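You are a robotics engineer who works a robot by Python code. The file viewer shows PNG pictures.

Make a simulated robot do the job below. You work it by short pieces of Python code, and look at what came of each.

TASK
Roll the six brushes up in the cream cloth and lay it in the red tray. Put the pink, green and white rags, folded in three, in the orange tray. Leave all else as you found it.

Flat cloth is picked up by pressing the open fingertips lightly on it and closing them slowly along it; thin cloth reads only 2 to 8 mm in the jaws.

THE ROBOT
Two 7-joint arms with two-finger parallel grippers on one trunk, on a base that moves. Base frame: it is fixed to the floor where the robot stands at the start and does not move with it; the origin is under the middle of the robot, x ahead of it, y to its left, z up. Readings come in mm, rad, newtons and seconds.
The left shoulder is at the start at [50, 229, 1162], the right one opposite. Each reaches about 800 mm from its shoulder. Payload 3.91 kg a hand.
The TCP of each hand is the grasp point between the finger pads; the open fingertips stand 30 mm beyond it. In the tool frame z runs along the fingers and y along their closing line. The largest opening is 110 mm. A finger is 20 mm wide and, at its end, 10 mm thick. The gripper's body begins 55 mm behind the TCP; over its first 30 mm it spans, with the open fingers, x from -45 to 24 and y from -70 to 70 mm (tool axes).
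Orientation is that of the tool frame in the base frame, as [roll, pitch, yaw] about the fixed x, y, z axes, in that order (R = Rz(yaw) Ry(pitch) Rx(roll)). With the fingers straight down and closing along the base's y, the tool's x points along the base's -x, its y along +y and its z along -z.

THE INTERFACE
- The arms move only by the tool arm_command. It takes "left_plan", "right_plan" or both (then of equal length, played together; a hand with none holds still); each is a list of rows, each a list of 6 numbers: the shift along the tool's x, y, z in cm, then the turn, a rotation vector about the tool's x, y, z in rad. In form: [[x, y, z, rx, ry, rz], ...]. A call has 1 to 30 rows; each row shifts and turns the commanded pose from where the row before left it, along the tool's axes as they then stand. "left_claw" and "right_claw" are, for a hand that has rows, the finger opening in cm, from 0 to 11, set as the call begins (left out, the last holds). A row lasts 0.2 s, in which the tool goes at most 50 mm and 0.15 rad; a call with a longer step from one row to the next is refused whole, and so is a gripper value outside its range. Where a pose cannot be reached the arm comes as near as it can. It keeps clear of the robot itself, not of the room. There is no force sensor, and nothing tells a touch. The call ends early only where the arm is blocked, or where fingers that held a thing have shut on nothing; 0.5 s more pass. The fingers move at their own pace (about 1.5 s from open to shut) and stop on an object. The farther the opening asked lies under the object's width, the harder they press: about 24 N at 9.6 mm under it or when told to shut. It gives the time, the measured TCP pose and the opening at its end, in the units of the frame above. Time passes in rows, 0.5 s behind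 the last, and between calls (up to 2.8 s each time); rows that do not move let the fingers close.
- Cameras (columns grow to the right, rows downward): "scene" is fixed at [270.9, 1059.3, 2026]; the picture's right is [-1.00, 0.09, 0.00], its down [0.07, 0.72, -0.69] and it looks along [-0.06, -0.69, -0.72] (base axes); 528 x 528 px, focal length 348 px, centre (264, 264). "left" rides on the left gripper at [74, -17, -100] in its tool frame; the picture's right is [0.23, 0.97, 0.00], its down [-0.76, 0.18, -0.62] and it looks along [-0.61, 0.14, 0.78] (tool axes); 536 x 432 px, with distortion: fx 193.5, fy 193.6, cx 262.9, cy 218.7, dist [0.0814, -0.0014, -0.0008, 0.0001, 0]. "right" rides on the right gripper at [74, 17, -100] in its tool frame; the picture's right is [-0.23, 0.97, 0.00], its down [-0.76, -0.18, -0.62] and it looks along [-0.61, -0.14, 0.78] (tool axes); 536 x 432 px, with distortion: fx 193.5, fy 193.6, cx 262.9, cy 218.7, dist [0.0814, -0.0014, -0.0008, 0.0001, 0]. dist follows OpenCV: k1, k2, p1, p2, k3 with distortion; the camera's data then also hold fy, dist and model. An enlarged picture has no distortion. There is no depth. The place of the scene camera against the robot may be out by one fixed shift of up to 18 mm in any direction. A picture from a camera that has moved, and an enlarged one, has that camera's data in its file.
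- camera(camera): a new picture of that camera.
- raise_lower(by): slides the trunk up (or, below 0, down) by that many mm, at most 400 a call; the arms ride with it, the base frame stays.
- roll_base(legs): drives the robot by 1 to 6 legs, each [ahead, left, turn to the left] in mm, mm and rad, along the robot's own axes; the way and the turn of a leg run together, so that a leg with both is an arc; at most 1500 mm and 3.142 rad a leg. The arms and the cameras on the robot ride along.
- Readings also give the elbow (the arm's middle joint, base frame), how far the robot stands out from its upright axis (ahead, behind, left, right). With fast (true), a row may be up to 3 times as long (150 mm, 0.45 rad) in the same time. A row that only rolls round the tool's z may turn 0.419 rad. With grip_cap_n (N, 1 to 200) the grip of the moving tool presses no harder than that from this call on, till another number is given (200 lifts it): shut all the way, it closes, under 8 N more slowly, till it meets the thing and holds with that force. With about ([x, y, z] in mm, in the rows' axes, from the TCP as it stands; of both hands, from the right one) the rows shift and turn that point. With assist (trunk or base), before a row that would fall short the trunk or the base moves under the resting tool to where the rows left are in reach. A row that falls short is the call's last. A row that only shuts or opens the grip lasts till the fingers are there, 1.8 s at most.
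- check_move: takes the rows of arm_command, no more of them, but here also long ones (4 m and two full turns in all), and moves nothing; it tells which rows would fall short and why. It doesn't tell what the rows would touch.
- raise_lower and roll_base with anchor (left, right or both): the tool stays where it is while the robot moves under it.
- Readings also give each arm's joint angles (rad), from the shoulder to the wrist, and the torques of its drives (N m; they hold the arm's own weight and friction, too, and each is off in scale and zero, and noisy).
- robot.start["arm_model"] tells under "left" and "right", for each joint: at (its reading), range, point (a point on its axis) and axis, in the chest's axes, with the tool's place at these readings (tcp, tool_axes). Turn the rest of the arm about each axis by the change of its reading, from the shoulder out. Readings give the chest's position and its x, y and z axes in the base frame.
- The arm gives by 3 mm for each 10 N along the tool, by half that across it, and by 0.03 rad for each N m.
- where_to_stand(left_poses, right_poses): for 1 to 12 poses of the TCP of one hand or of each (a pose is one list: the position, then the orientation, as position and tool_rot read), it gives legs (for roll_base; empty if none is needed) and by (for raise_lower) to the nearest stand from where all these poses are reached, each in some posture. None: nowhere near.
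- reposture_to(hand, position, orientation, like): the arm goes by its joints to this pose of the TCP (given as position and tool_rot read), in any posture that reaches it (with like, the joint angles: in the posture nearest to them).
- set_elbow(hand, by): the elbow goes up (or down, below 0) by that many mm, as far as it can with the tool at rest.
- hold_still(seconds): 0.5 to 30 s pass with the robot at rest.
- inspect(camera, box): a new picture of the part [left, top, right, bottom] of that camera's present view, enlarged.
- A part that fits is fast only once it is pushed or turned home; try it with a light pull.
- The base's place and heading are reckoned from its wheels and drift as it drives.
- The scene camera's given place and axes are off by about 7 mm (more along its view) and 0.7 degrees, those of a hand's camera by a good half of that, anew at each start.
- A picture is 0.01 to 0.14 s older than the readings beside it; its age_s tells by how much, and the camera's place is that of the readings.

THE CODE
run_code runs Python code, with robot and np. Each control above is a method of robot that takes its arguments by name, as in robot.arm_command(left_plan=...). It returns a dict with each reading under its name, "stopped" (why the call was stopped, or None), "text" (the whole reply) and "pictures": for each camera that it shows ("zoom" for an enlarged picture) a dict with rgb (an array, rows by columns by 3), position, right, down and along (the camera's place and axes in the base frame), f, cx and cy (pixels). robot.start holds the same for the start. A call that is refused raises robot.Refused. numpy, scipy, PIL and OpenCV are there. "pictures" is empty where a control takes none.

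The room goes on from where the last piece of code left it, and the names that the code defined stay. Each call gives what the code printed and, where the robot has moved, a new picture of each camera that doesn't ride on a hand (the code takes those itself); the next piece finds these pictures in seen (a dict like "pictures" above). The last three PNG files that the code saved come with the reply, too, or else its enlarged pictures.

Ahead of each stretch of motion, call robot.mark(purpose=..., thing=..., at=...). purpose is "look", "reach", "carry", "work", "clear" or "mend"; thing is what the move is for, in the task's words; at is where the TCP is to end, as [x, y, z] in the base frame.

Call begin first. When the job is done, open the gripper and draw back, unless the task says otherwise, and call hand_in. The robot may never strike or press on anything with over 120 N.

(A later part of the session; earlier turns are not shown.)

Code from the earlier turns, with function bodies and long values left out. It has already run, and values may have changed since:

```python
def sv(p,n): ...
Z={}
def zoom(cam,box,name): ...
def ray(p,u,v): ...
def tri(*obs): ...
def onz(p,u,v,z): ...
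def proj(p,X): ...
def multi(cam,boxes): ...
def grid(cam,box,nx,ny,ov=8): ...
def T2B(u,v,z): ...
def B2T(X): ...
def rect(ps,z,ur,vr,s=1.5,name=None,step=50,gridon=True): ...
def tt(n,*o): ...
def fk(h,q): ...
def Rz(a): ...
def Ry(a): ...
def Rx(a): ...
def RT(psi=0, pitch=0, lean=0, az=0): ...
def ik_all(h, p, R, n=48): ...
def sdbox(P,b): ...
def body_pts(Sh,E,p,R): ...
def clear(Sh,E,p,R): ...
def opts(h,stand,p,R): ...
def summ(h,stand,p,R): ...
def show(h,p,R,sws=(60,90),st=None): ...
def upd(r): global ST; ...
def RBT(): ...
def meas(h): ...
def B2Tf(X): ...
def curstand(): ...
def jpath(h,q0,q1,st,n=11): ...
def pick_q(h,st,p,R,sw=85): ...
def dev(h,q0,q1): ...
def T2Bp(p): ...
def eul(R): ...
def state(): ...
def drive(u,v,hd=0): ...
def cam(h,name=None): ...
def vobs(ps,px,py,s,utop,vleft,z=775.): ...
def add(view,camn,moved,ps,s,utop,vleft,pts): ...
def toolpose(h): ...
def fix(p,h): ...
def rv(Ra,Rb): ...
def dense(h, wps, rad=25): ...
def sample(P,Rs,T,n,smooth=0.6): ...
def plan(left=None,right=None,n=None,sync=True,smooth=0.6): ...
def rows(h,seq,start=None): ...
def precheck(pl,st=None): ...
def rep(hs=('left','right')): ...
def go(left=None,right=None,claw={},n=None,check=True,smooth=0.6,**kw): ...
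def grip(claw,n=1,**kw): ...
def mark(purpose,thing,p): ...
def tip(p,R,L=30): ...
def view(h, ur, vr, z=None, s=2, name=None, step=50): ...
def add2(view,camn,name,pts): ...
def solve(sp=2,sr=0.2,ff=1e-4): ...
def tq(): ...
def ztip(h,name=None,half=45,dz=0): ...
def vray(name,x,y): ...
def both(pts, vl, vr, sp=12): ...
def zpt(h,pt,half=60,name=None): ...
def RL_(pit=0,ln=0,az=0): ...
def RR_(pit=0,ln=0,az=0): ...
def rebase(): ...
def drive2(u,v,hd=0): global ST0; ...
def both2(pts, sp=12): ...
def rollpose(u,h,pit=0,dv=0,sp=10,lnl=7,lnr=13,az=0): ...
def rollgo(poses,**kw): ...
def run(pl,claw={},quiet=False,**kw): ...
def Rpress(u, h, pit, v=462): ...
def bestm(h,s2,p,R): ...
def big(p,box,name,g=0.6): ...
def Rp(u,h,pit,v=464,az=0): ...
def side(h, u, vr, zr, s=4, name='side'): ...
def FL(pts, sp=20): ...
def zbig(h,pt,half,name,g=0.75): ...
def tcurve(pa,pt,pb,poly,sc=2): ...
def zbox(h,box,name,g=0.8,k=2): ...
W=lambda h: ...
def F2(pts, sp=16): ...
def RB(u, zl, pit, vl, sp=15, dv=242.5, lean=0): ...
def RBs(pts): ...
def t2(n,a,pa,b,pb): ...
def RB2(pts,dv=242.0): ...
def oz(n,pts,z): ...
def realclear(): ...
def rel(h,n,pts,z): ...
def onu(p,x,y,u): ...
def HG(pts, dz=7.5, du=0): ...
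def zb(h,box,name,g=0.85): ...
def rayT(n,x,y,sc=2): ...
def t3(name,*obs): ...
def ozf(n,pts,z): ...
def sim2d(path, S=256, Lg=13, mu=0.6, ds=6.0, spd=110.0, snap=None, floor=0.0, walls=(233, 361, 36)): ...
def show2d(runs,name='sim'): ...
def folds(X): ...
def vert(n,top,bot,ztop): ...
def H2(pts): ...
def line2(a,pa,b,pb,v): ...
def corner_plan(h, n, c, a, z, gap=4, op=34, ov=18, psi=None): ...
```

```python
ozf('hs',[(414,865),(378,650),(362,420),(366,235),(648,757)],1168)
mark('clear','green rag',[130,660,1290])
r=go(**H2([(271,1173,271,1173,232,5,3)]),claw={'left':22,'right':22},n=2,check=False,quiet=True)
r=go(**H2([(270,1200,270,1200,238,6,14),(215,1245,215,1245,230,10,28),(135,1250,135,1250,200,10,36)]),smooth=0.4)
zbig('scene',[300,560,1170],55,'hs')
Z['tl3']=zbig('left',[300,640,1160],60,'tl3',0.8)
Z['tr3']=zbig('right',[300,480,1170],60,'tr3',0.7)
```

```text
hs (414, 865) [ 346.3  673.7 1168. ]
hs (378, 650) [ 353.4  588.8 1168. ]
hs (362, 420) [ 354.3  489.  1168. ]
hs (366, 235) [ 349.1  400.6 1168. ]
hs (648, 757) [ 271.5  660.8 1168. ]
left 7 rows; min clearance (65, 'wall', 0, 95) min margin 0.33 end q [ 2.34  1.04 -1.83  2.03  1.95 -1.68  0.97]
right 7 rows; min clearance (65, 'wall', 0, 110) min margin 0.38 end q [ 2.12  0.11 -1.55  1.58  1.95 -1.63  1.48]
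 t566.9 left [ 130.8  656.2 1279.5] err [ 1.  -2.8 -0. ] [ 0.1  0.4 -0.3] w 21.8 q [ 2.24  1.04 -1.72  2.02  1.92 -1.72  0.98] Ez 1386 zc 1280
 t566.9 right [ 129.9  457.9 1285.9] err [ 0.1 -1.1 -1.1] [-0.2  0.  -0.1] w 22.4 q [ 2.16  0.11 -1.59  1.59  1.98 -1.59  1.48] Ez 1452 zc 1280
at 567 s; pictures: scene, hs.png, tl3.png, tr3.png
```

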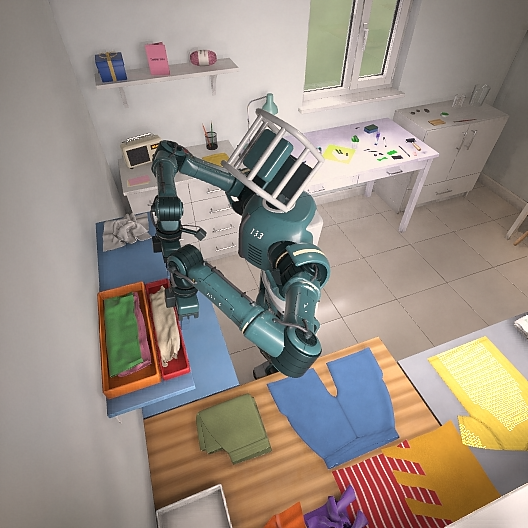

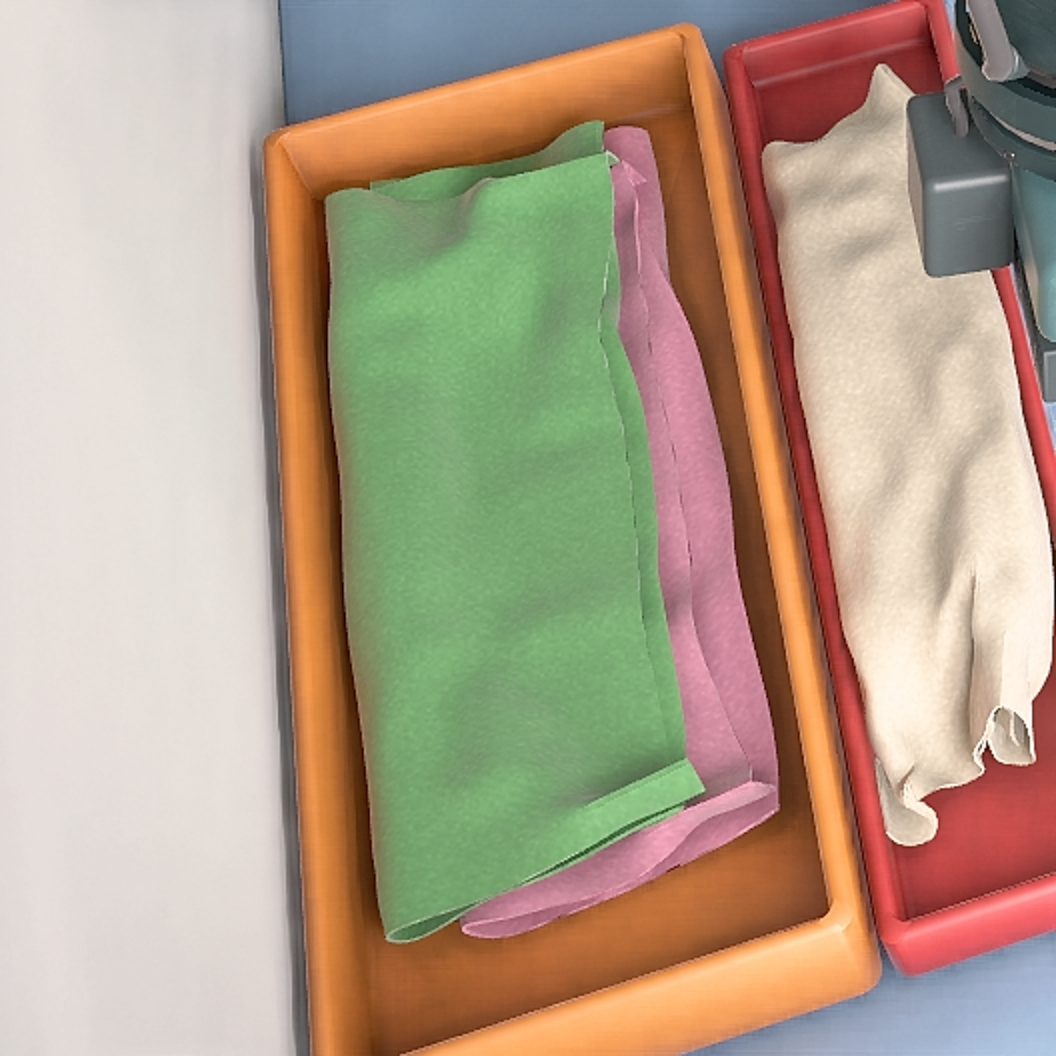

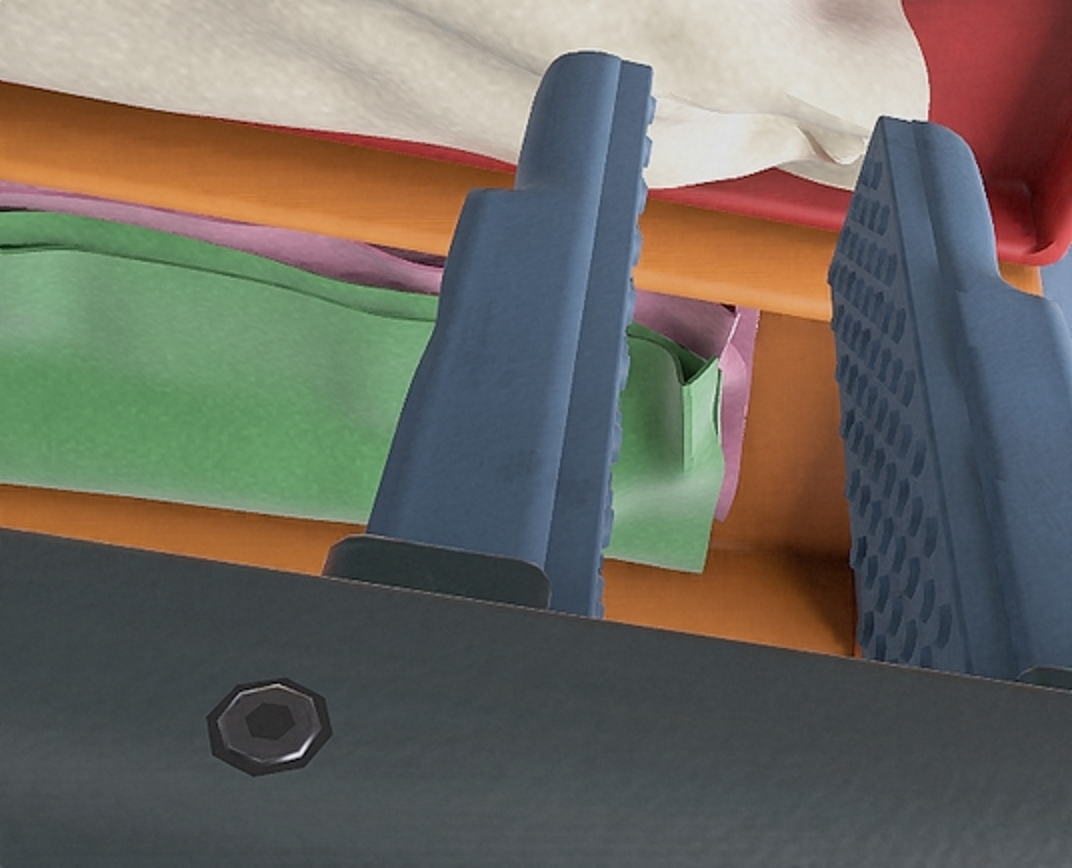

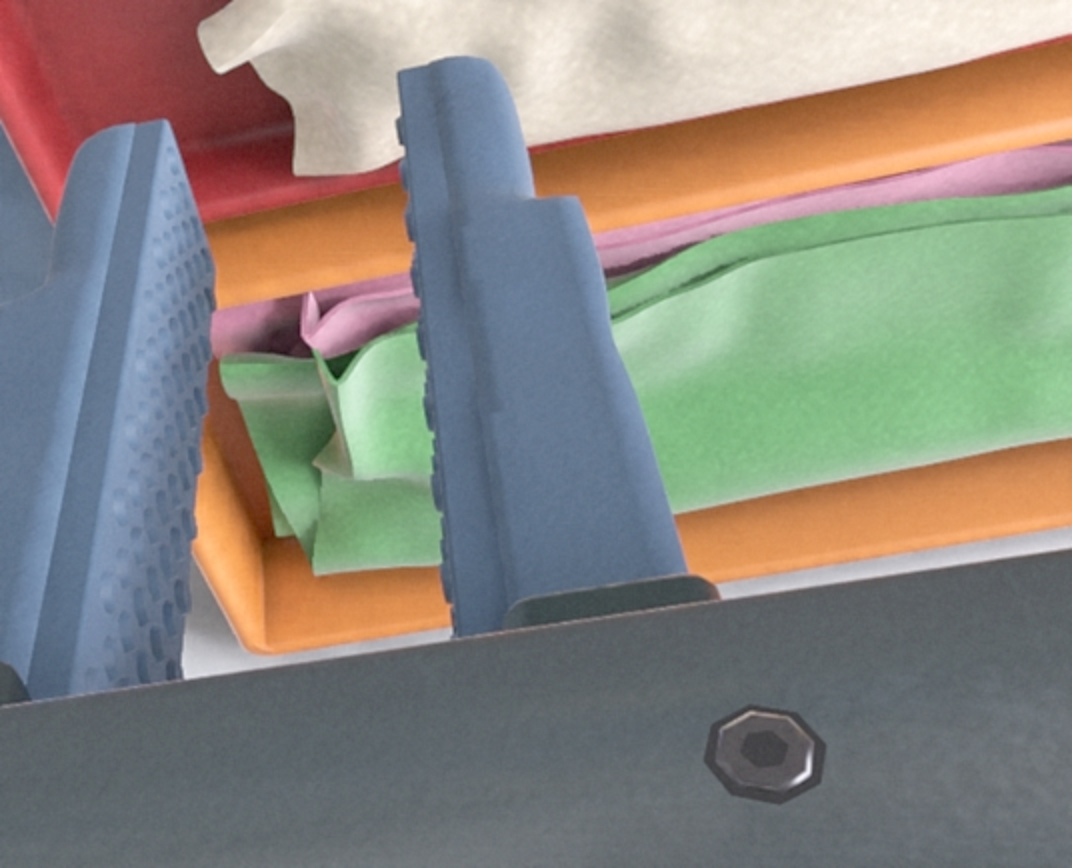

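```python
mark('reach','white rag',[128,155,1235])
r=go(left=[tip([122,348,1207],RT(0,10))],right=[tip([122,185,1212],RT(0,10))],claw={'left':34,'right':34})
if not r['stopped']:
    drive2(-262,212,0)
Z['wl1']=zbig('left',[215,110,1145],65,'wl1',1.0)
Z['wr1']=zbig('right',[215,25,1150],65,'wr1',0.9)
Z['ws1']=zbig('scene',[240,60,1160],28,'ws1',1.0)
```

```text
left 8 rows; min clearance (131, 'red', 7, 120) min margin 0.32 end q [ 2.18  0.1  -1.73  1.7   1.99 -1.42  1.54]
right 8 rows; min clearance (155, 'red', 4, 105) min margin 0.30 end q [ 2.02  1.02 -1.54  2.15  1.84 -1.71  1.15]
 t569.0 left [ 115.3  345.2 1235.9] err [-1.5 -2.8 -0.6] [ 0.2  0.5 -0.2] w 33.7 q [ 2.14  0.09 -1.69  1.69  1.97 -1.45  1.55] Ez 1447 zc 1280
 t569.0 right [ 116.6  184.1 1241.7] err [-0.1 -0.9  0.2] [0.1 0.2 0. ] w 34.3 q [ 2.11  1.02 -1.65  2.14  1.86 -1.66  1.13] Ez 1371 zc 1280
stand [-263.7  211.7    0.1 1280.7] None
 t571.8 left [ 109.   152.5 1235.5] err [-1.  -2.4 -1.3] [ 0.   0.4 -0.4] w 33.7 q [ 2.14  0.1  -1.69  1.7   1.96 -1.45  1.55] Ez 1447 zc 1281
 t571.8 right [ 110.5   -8.7 1241.7] err [ 0.  -0.7 -0.1] [0.  0.3 0. ] w 34.3 q [ 2.11  1.02 -1.65  2.14  1.86 -1.66  1.13] Ez 1371 zc 1281
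at 572 s; pictures: scene, wl1.png, wr1.png, ws1.png
```

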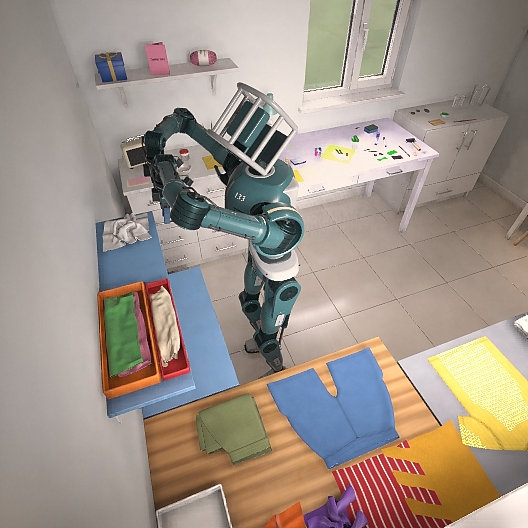

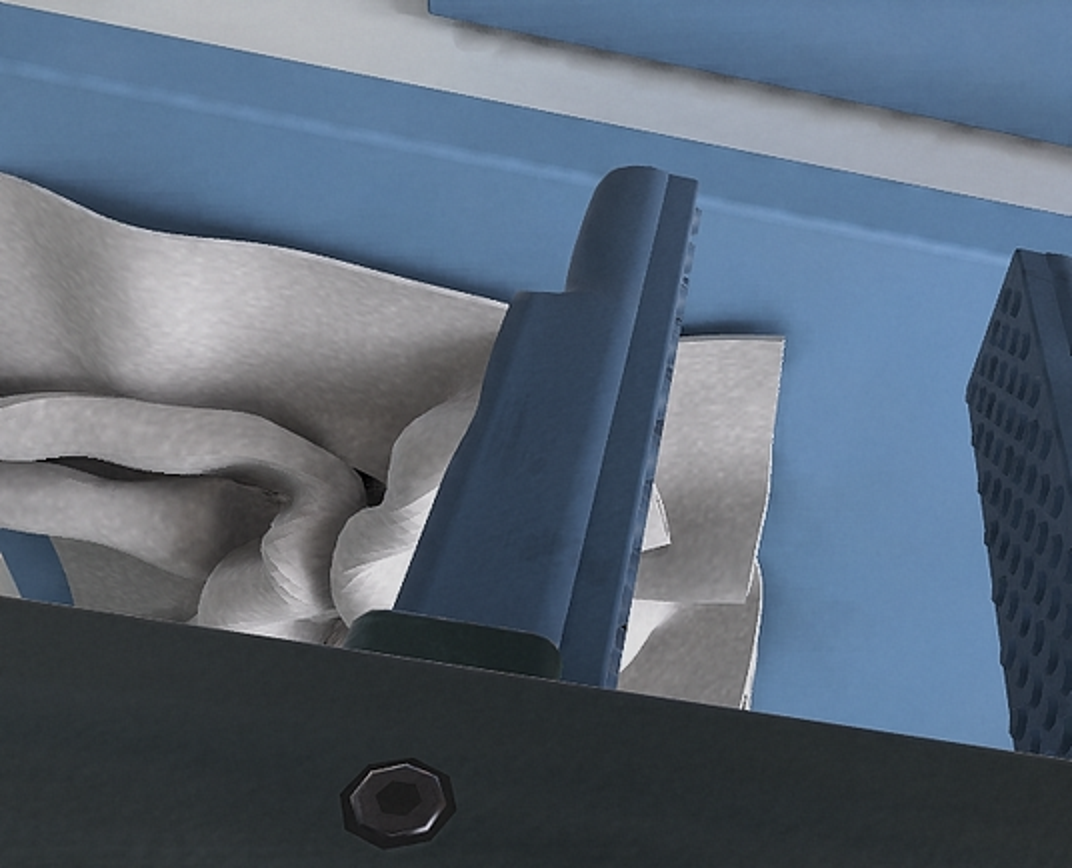

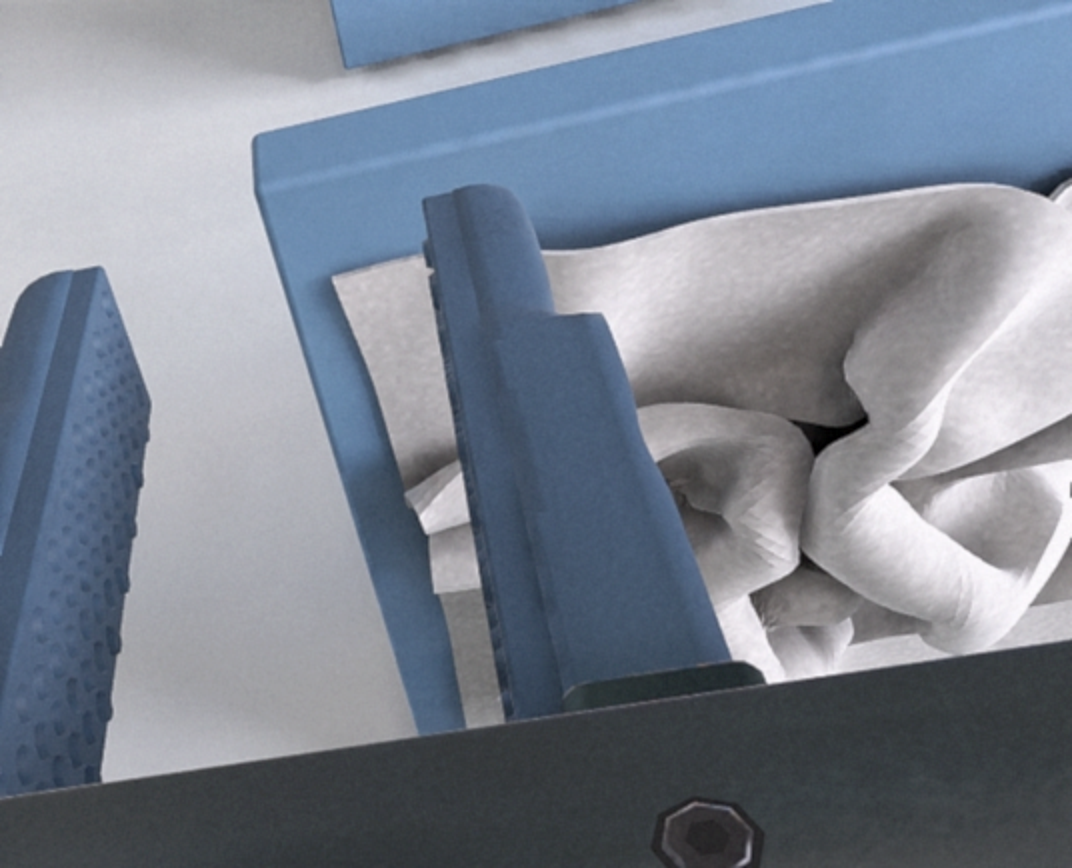

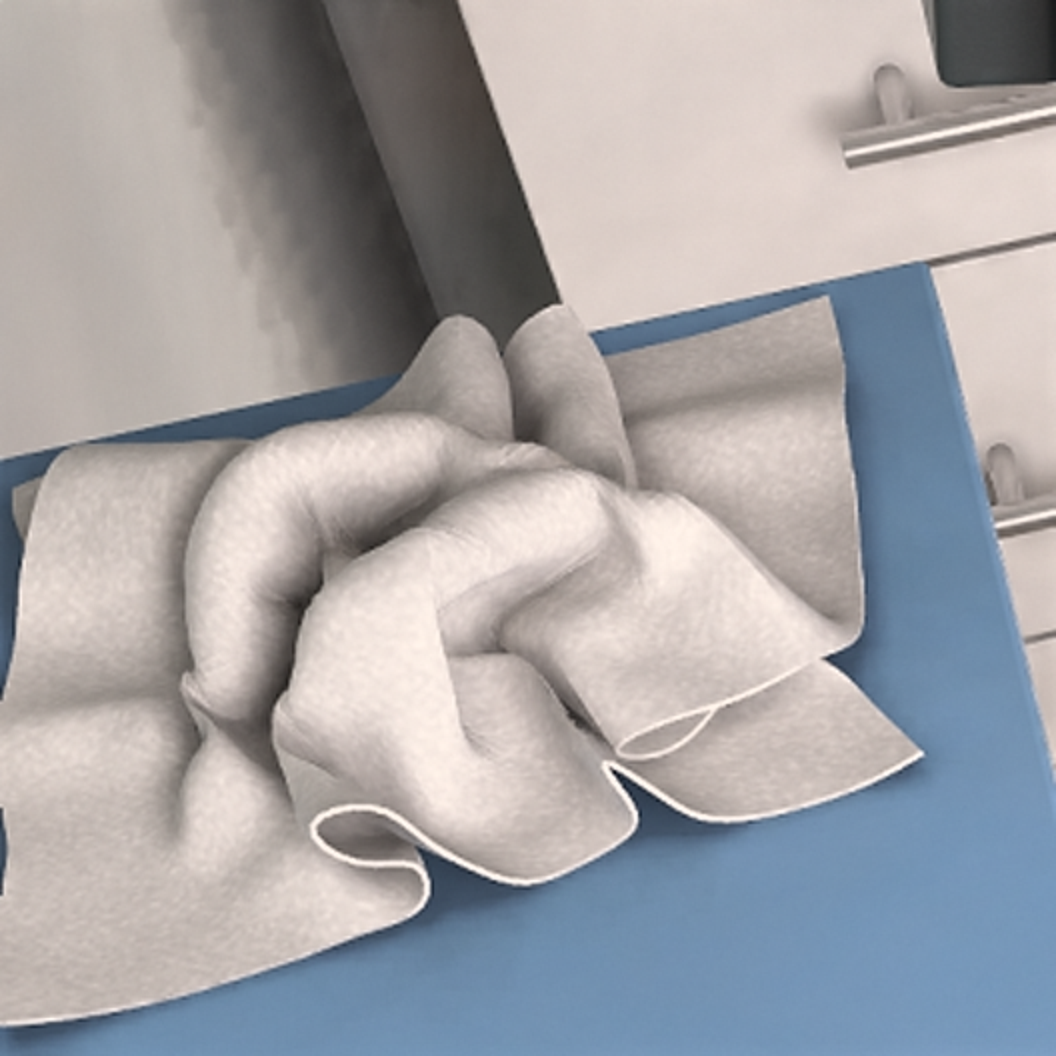

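```python
C1,p1,_=corner_plan('left','wl1',(785,338),(680,338),1138)
C2,p2,_=corner_plan('right','wr1',(332,277),(425,254),1141)
r=go(left=[tip([C1[0]-14,C1[1]+6,1160],RT(p1*0.7,4))+(25,)],right=[tip([C2[0]-14,C2[1]-4,1162],RT(p2*0.7,4))+(25,)])
Z['wl2']=zbig('left',[C1[0]+5,C1[1]-5,1140],48,'wl2',1.0)
Z['wr2']=zbig('right',[C2[0]+5,C2[1],1142],48,'wr2',0.9)
```

```text
corner [184.1 155.2] edge pt [189.1 136. ] len 20
edge angle 14.7 centre [195.1 144.6]
corner [171.9 -10. ] edge pt [170.8   7.3] len 17
edge angle 3.5 centre [179.1   3.5]
left 4 rows; min clearance (97, 'shelf', 3, 115) min margin 0.44 end q [ 2.01  0.04 -1.8   1.42  1.97 -1.43  1.49]
right 4 rows; min clearance (100, 'shelf', 3, 95) min margin 0.38 end q [ 1.94  0.9  -1.69  1.94  1.78 -1.61  0.99]
 t573.0 left [ 177.4  147.5 1187.3] err [-1.6 -3.1 -2.6] [ 0.1  0.5 -0.5] w 33.7 q [ 1.98  0.04 -1.77  1.42  1.95 -1.45  1.49] Ez 1401 zc 1281
 t573.0 right [ 162.9   -2.  1191.4] err [-0.1 -1.5 -0.5] [-0.   0.1 -0.2] w 34.3 q [ 1.96  0.9  -1.71  1.94  1.79 -1.6   0.99] Ez 1356 zc 1281
at 573 s; pictures: scene, wl2.png, wr2.png
```

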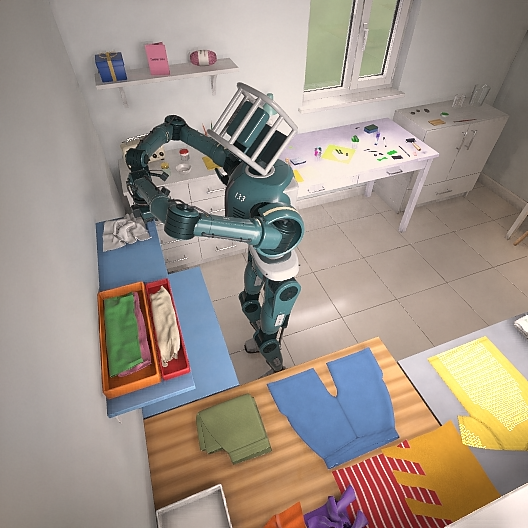

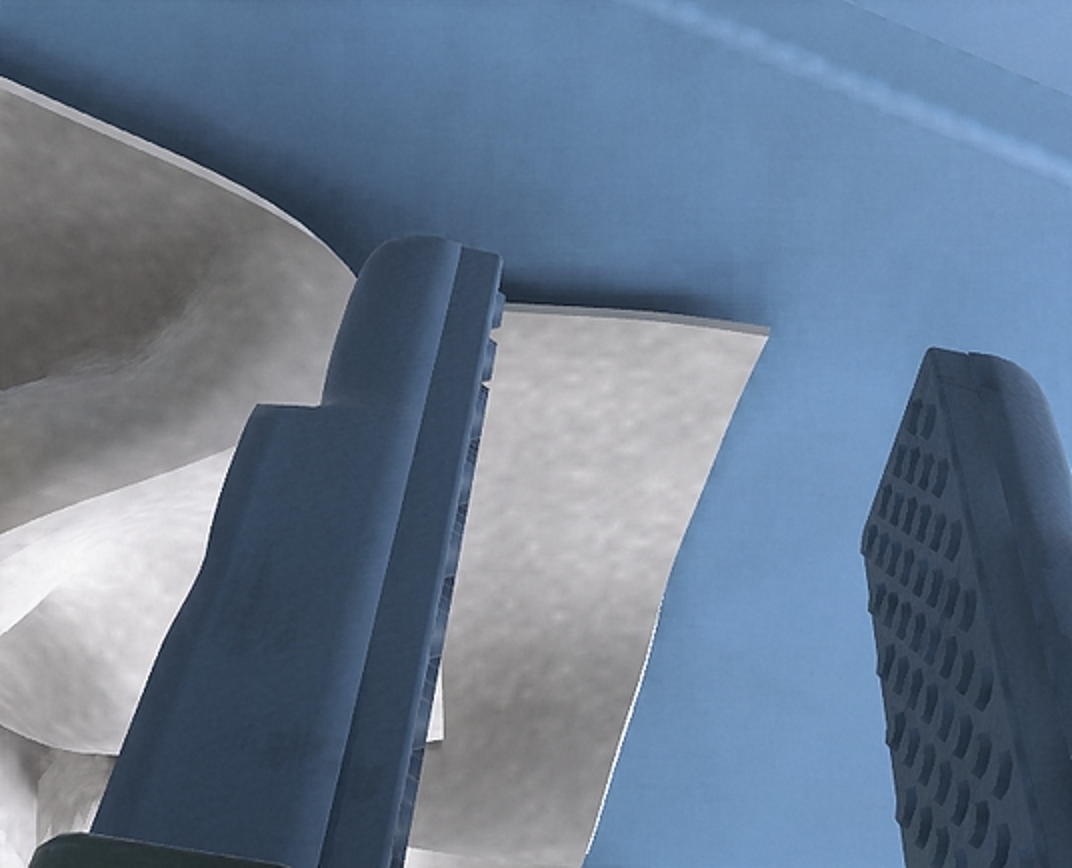

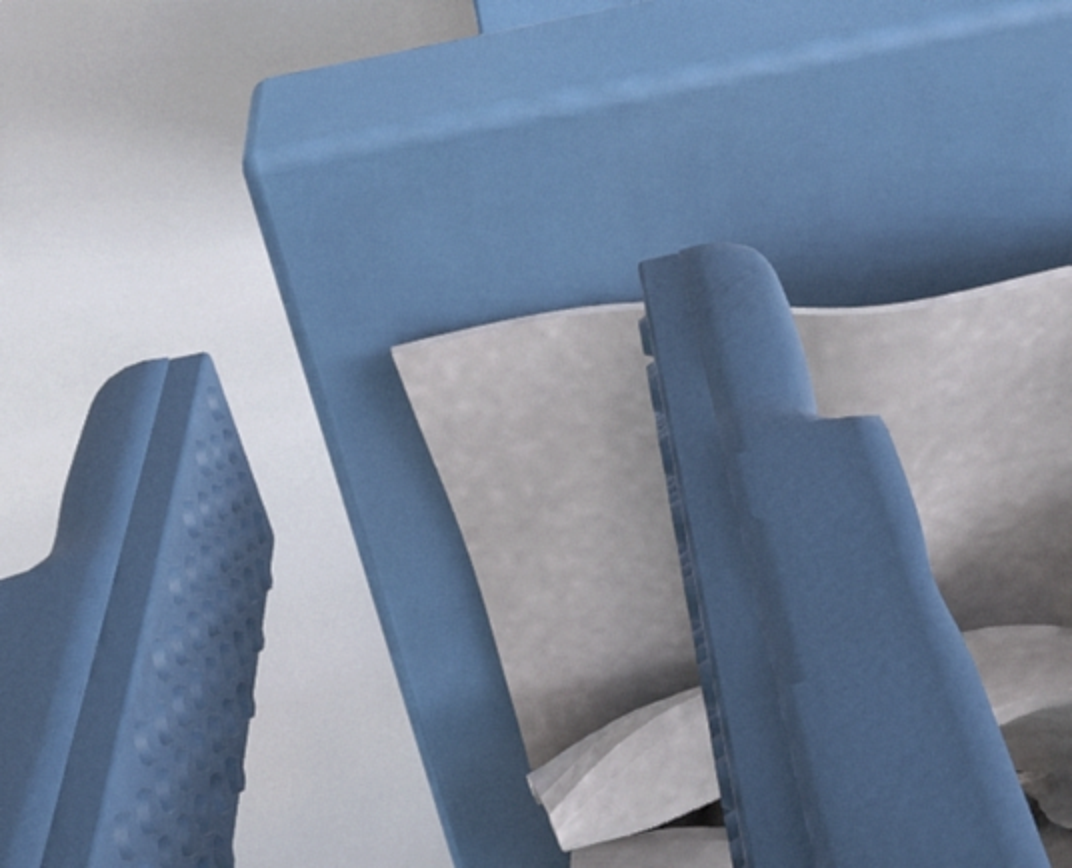

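```python
t2('Lc','wl1',(785,338),'wl2',(770,330)); t2('pleat tip','wl1',(669,545),'wl2',(443,740)); t2('Rc','wr1',(332,277),'wr2',(391,348))
t2('shelf corner','wr1',(257,190),'wr2',(244,166))
t3('pleat tip',('wl2','l',443,740),('ws1','s',618,750));t3('Lc',('wl2','l',770,330),('ws1','s',922,755))
ozf('wr2',[(391,348),(640,305),(470,560),(310,370),(400,690)],1141)
zbig('right',[195,130,1150],40,'wr3',0.9)
```

```text
Lc [ 599.4   63.8 1144.4] T [ 178.5  154.6 1144.4] [0.0, 0.0]
pleat tip [ 652.7   63.8 1154.9] T [ 230.   141.  1154.9] [0.0, 0.0]
Rc [ 636.5  -96.6 1138.7] T [ 173.6  -10.  1138.7] [0.3, 0.3]
shelf corner [ 618.8 -110.9 1136.9] T [ 152.9  -19.3 1136.9] [0.1, 0.1]
pleat tip [ 231.9  142.9 1149.4] [2.8, 2.8]
Lc [ 176.9  155.9 1141.3] [3.0, 3.0]
wr2 (391, 348) [ 172.1   -9.4 1141. ]
wr2 (640, 305) [ 171.9   14.9 1141. ]
wr2 (470, 560) [ 199.7   -6.5 1141. ]
wr2 (310, 370) [ 173.1  -17.7 1141. ]
wr2 (400, 690) [ 217.2  -17.8 1141. ]
at 573 s; pictures: wr3.png
```

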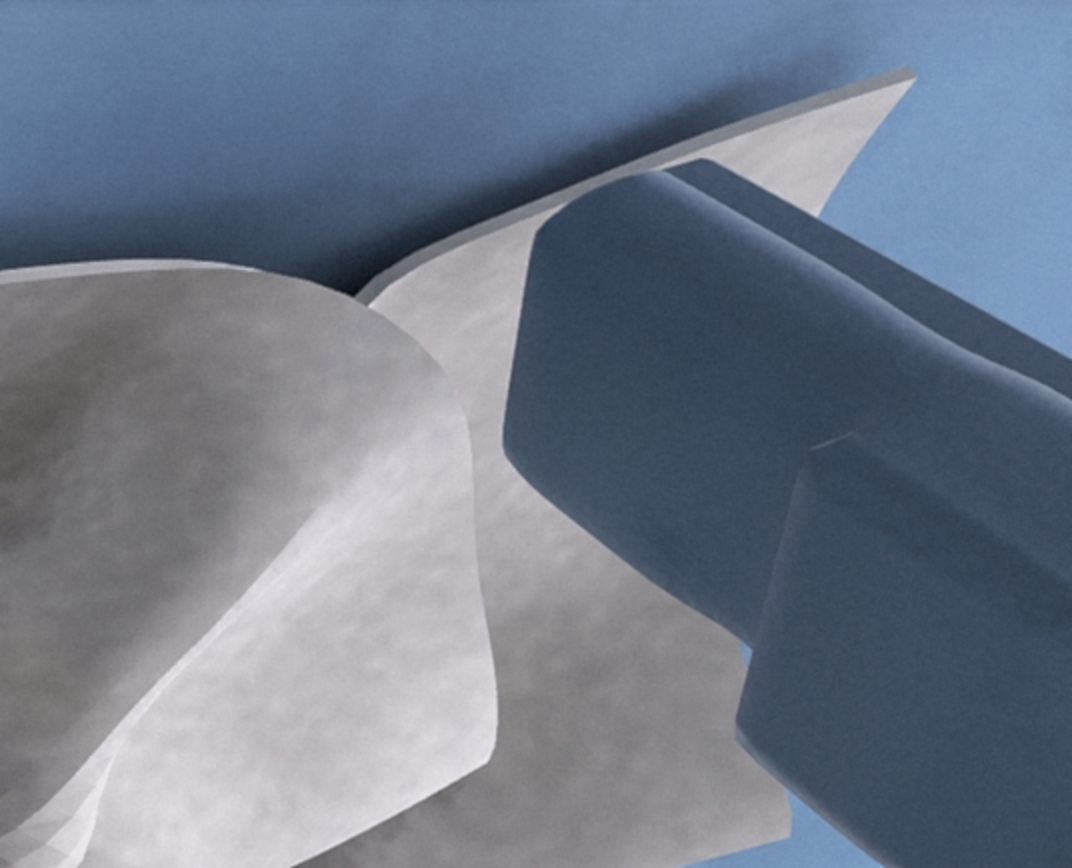

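```python
RLp=RT(13,2);RRp=RT(2,2)
yL=np.array([-np.sin(np.radians(13)),np.cos(np.radians(13))]);fL=np.array([yL[1],-yL[0]])
CL=np.array([178.5,155])-yL*(15-4)+fL*8+[1.5,2.3];CR=np.array([182,3.8]);print(CL)
r=go(left=[tip([*(CL+yL*9),1150],RLp)+(10,),tip([*CL,1144],RLp)+(5,),tip([*CL,1134.6],RLp)+(4,)],
     right=[tip([*CR,1152],RRp)+(10,),tip([*CR,1145],RRp)+(5,),tip([*CR,1137.0],RRp)+(4,)],claw={'left':30},check=False,smooth=0.3)
tq()
Z['wl3']=zbig('left',[CL[0]+3,CL[1]-3,1138],40,'wl3',1.0)
Z['wr3']=zbig('right',[CR[0]+3,CR[1],1142],40,'wr3',0.9)
```

```text
[190.27 148.38]
 t574.7 left [ 187.4  145.1 1166.1] err [-1.9 -3.3  1.5] [-0.2  0.1 -0.4] w 29.6 q [ 1.94  0.01 -1.81  1.36  1.96 -1.42  1.5 ] Ez 1389 zc 1281
 t574.7 right [ 179.9    2.5 1169. ] err [-1.  -1.3  2. ] [-0.  -0.  -0.2] w 34.3 q [ 1.9   0.85 -1.73  1.87  1.77 -1.57  0.96] Ez 1347 zc 1281
  tq {'left': [10.33, 2.36, 4.29, -1.7, 0.11, -0.24, -0.04], 'right': [12.12, -1.26, 3.45, -0.38, -0.04, 0.04, 0.02]}
at 575 s; pictures: scene, wl3.png, wr3.png
```

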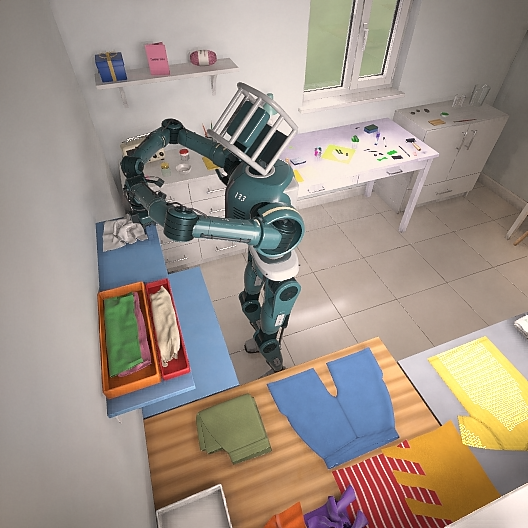

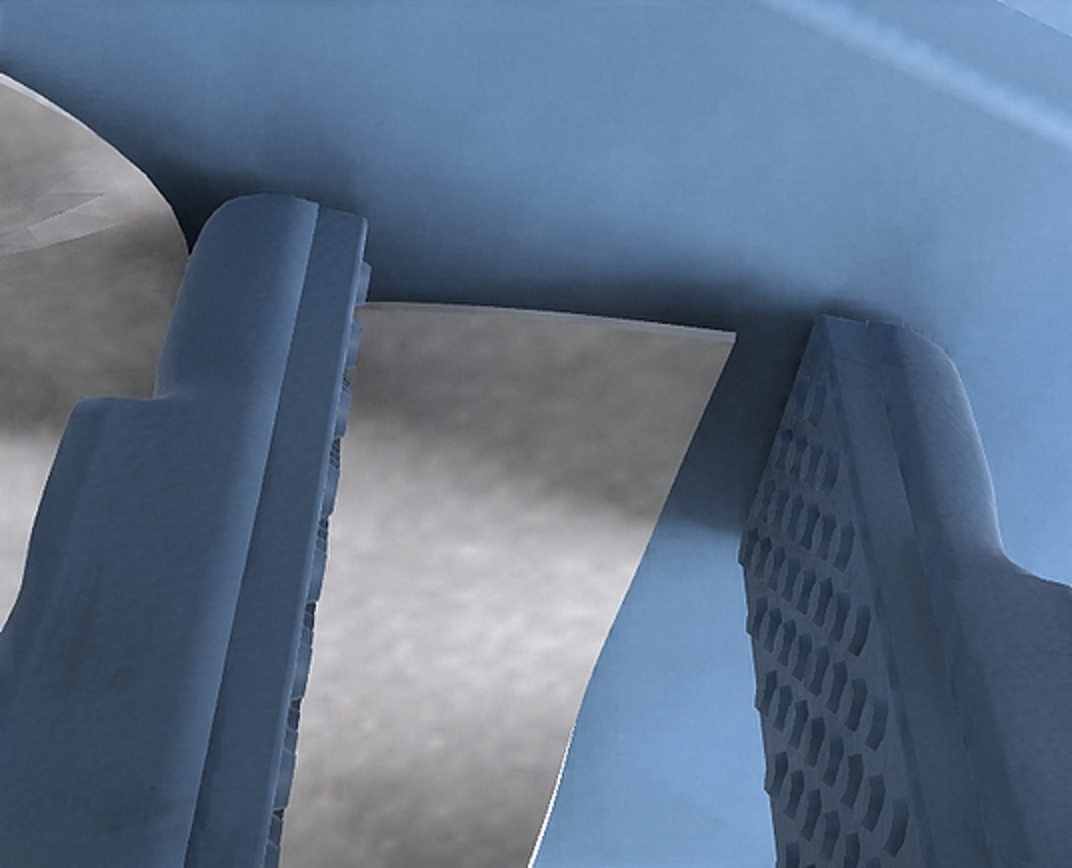

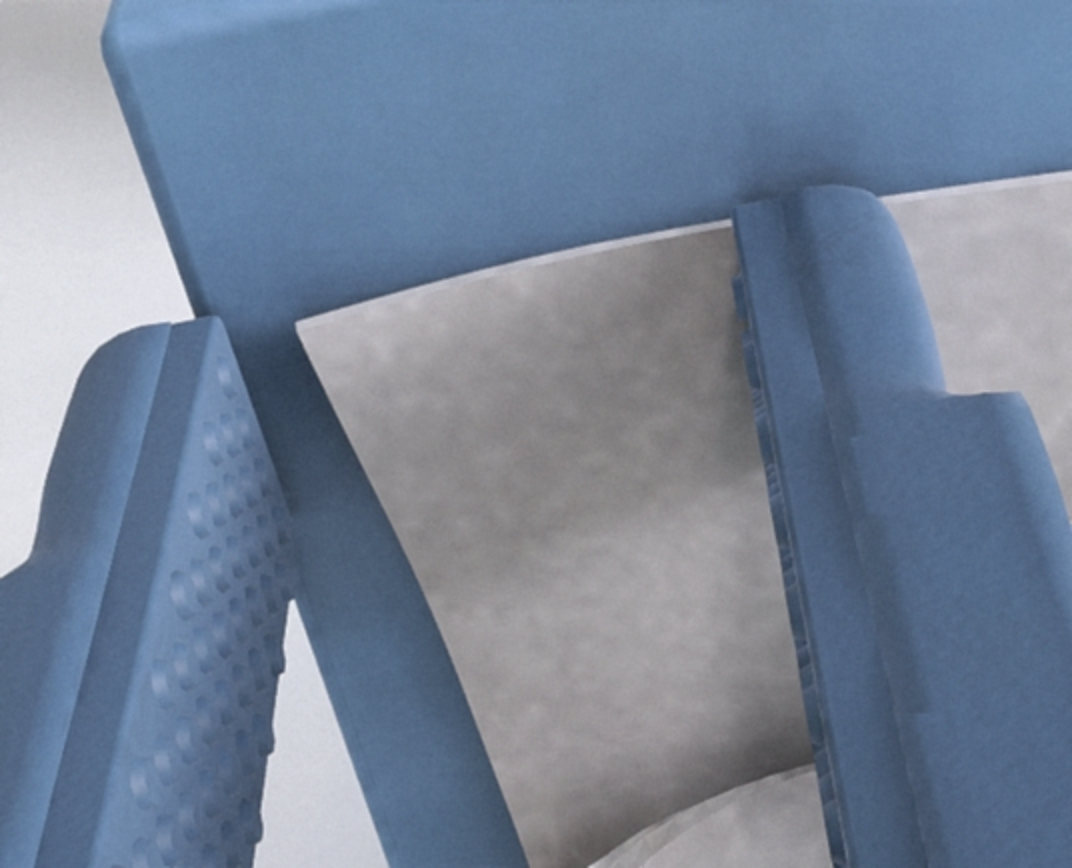

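```python
r=go(left=[tip([*(CL-yL*3.5),1134.8],RLp)],right=[tip([182,8.5,1137.2],RRp)],claw={'left':0,'right':0},n=10,grip_cap_n=7,check=False)
if not r['stopped']: r=grip({'left':0,'right':0},n=1,grip_cap_n=200)
Z['wl3']=zbig('left',[CL[0]+3,CL[1]-6,1140],36,'wl3',0.9)
Z['wr3']=zbig('right',[CR[0]+3,CR[1]+5,1144],36,'wr3',0.8)
```

```text
t578.9 left [ 188.5  141.5 1166.3] err [-1.5 -3.5  1.5] [-0.1  0.4 -0.4] w 5.8 q [ 1.94 -0.   -1.8   1.34  1.96 -1.43  1.49] Ez 1386 zc 1280
 t578.9 right [ 180.3    7.3 1168.9] err [-0.7 -1.2  1.7] [-0.1  0.3 -0.3] w 2.0 q [ 1.92  0.84 -1.76  1.86  1.79 -1.56  0.97] Ez 1352 zc 1280
 t579.5 left [ 188.8  141.7 1166.2] err [-1.2 -3.3  1.4] [-0.3  0.1 -0.4] w 2.0 q [ 1.94  0.   -1.8   1.34  1.96 -1.43  1.49] Ez 1387 zc 1280
 t579.5 right [ 180.2    7.3 1168.9] err [-0.8 -1.2  1.7] [-0.   0.1  0.2] w 1.7 q [ 1.92  0.84 -1.76  1.86  1.78 -1.56  0.96] Ez 1352 zc 1280
at 580 s; pictures: scene, wl3.png, wr3.png
```

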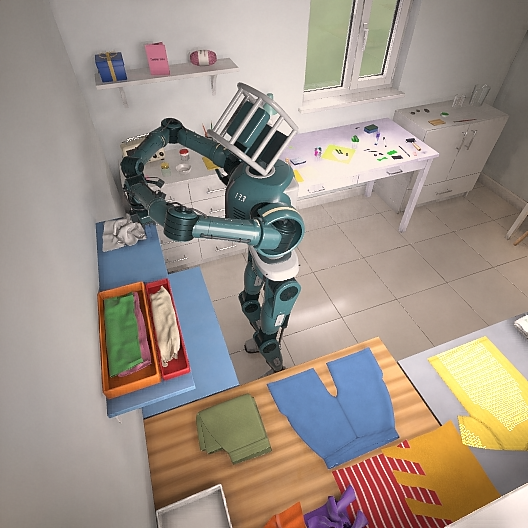

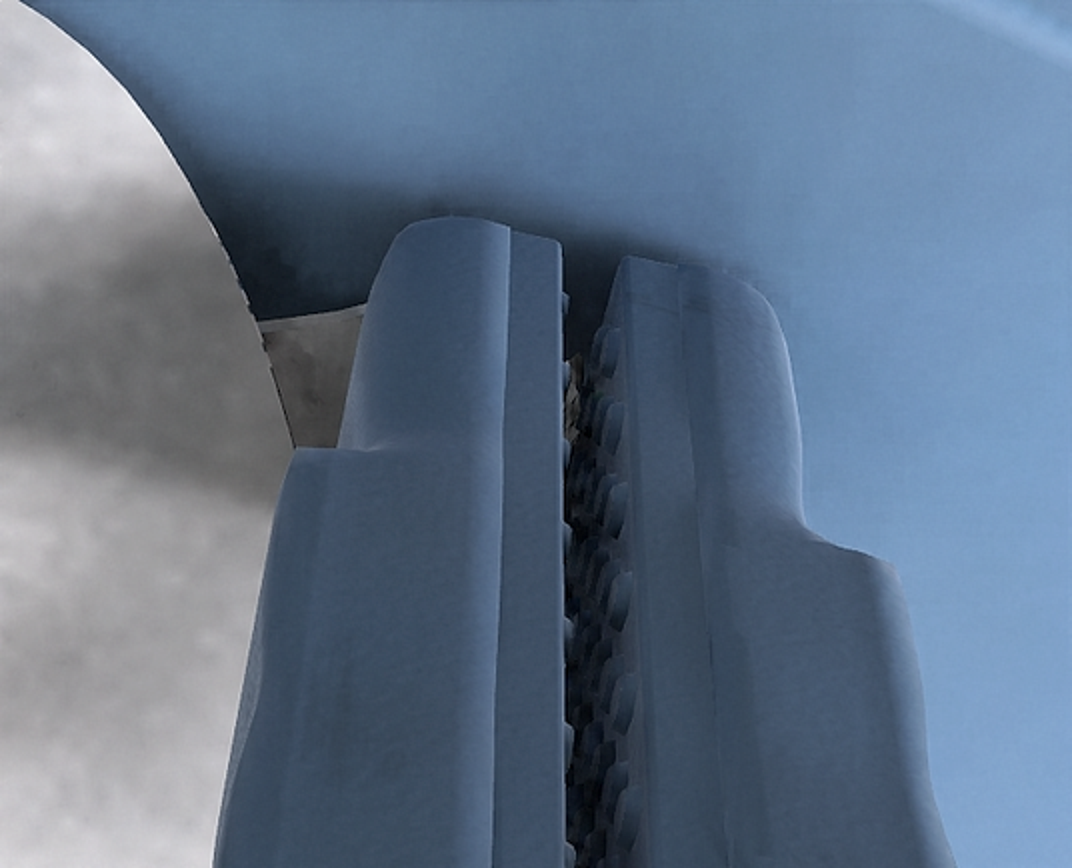

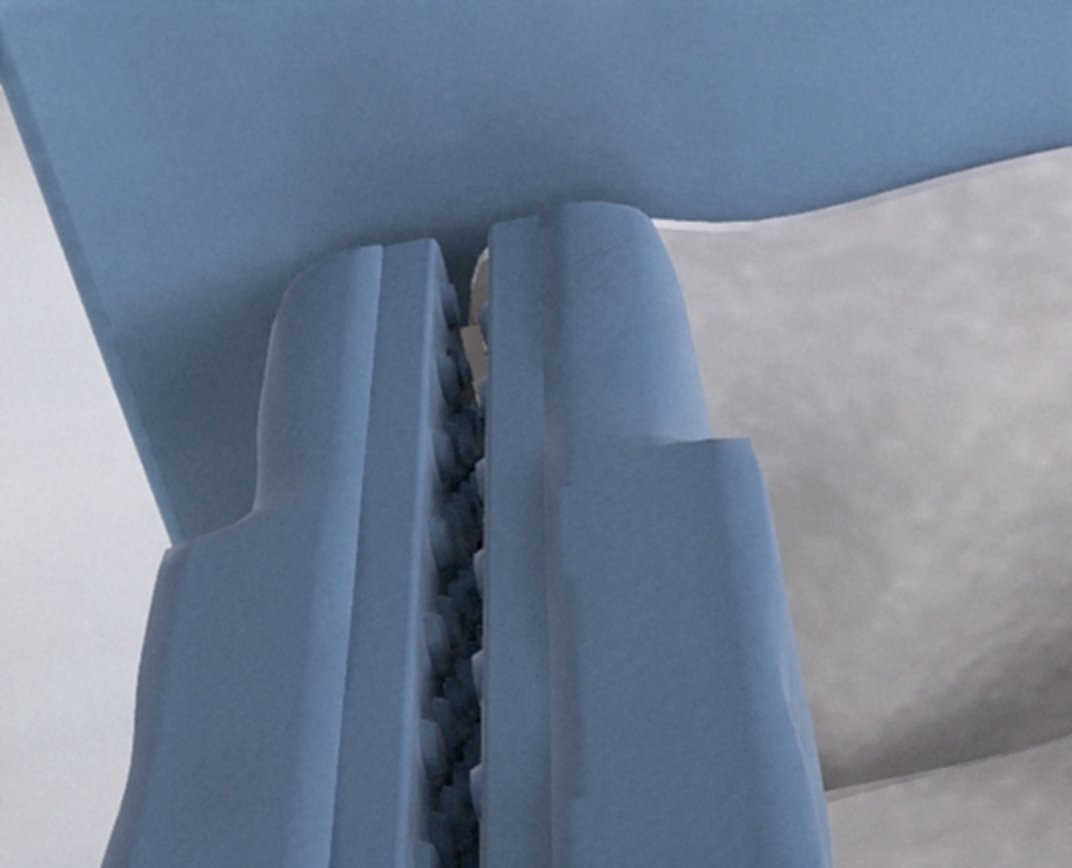

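```python
mark('carry','white rag',[185,470,1462])
pl=HG([(188,80,1165,144,5,12),(200,105,1260,168,12,28),(205,170,1365,197,20,30),(200,270,1432,208,25,28),(200,362,1438,212,26,28)],dz=5)
r=go(**pl)
tq()
zb('left',[0,0,340,274],'hl',1.0);zb('right',[196,0,536,274],'hr',0.9);zbig('scene',[205,370,1330],58,'hs',1.0)
```

```text
left 20 rows; min clearance (81, 'shelf', 0, 115) min margin 0.18 end q [ 2.47  0.78 -1.66  1.48  1.87 -1.82  0.72]
right 20 rows; min clearance (85, 'shelf', 0, 100) min margin 0.18 end q [ 2.43 -0.02 -1.58  1.01  1.92 -1.76  1.07]
 t584.0 left [ 189.3  464.7 1463.3] err [ 2.5 -3.3 -1.7] [-0.2  0.5 -0.4] w 2.0 q [ 2.44  0.77 -1.63  1.47  1.86 -1.83  0.72] Ez 1461 zc 1280
 t584.0 right [ 187.4  255.8 1469.5] err [ 0.5 -0.2 -0.5] [ 0.1  0.3 -0. ] w 1.7 q [ 2.39 -0.02 -1.52  1.01  1.87 -1.8   1.08] Ez 1508 zc 1280
  tq {'left': [9.41, -3.36, 4.62, -2.7, -0.37, 0.12, 0.0], 'right': [13.0, 3.57, 2.58, -3.93, -0.4, 0.26, 0.13]}
at 586 s; pictures: scene, hl.png, hr.png, hs.png
```

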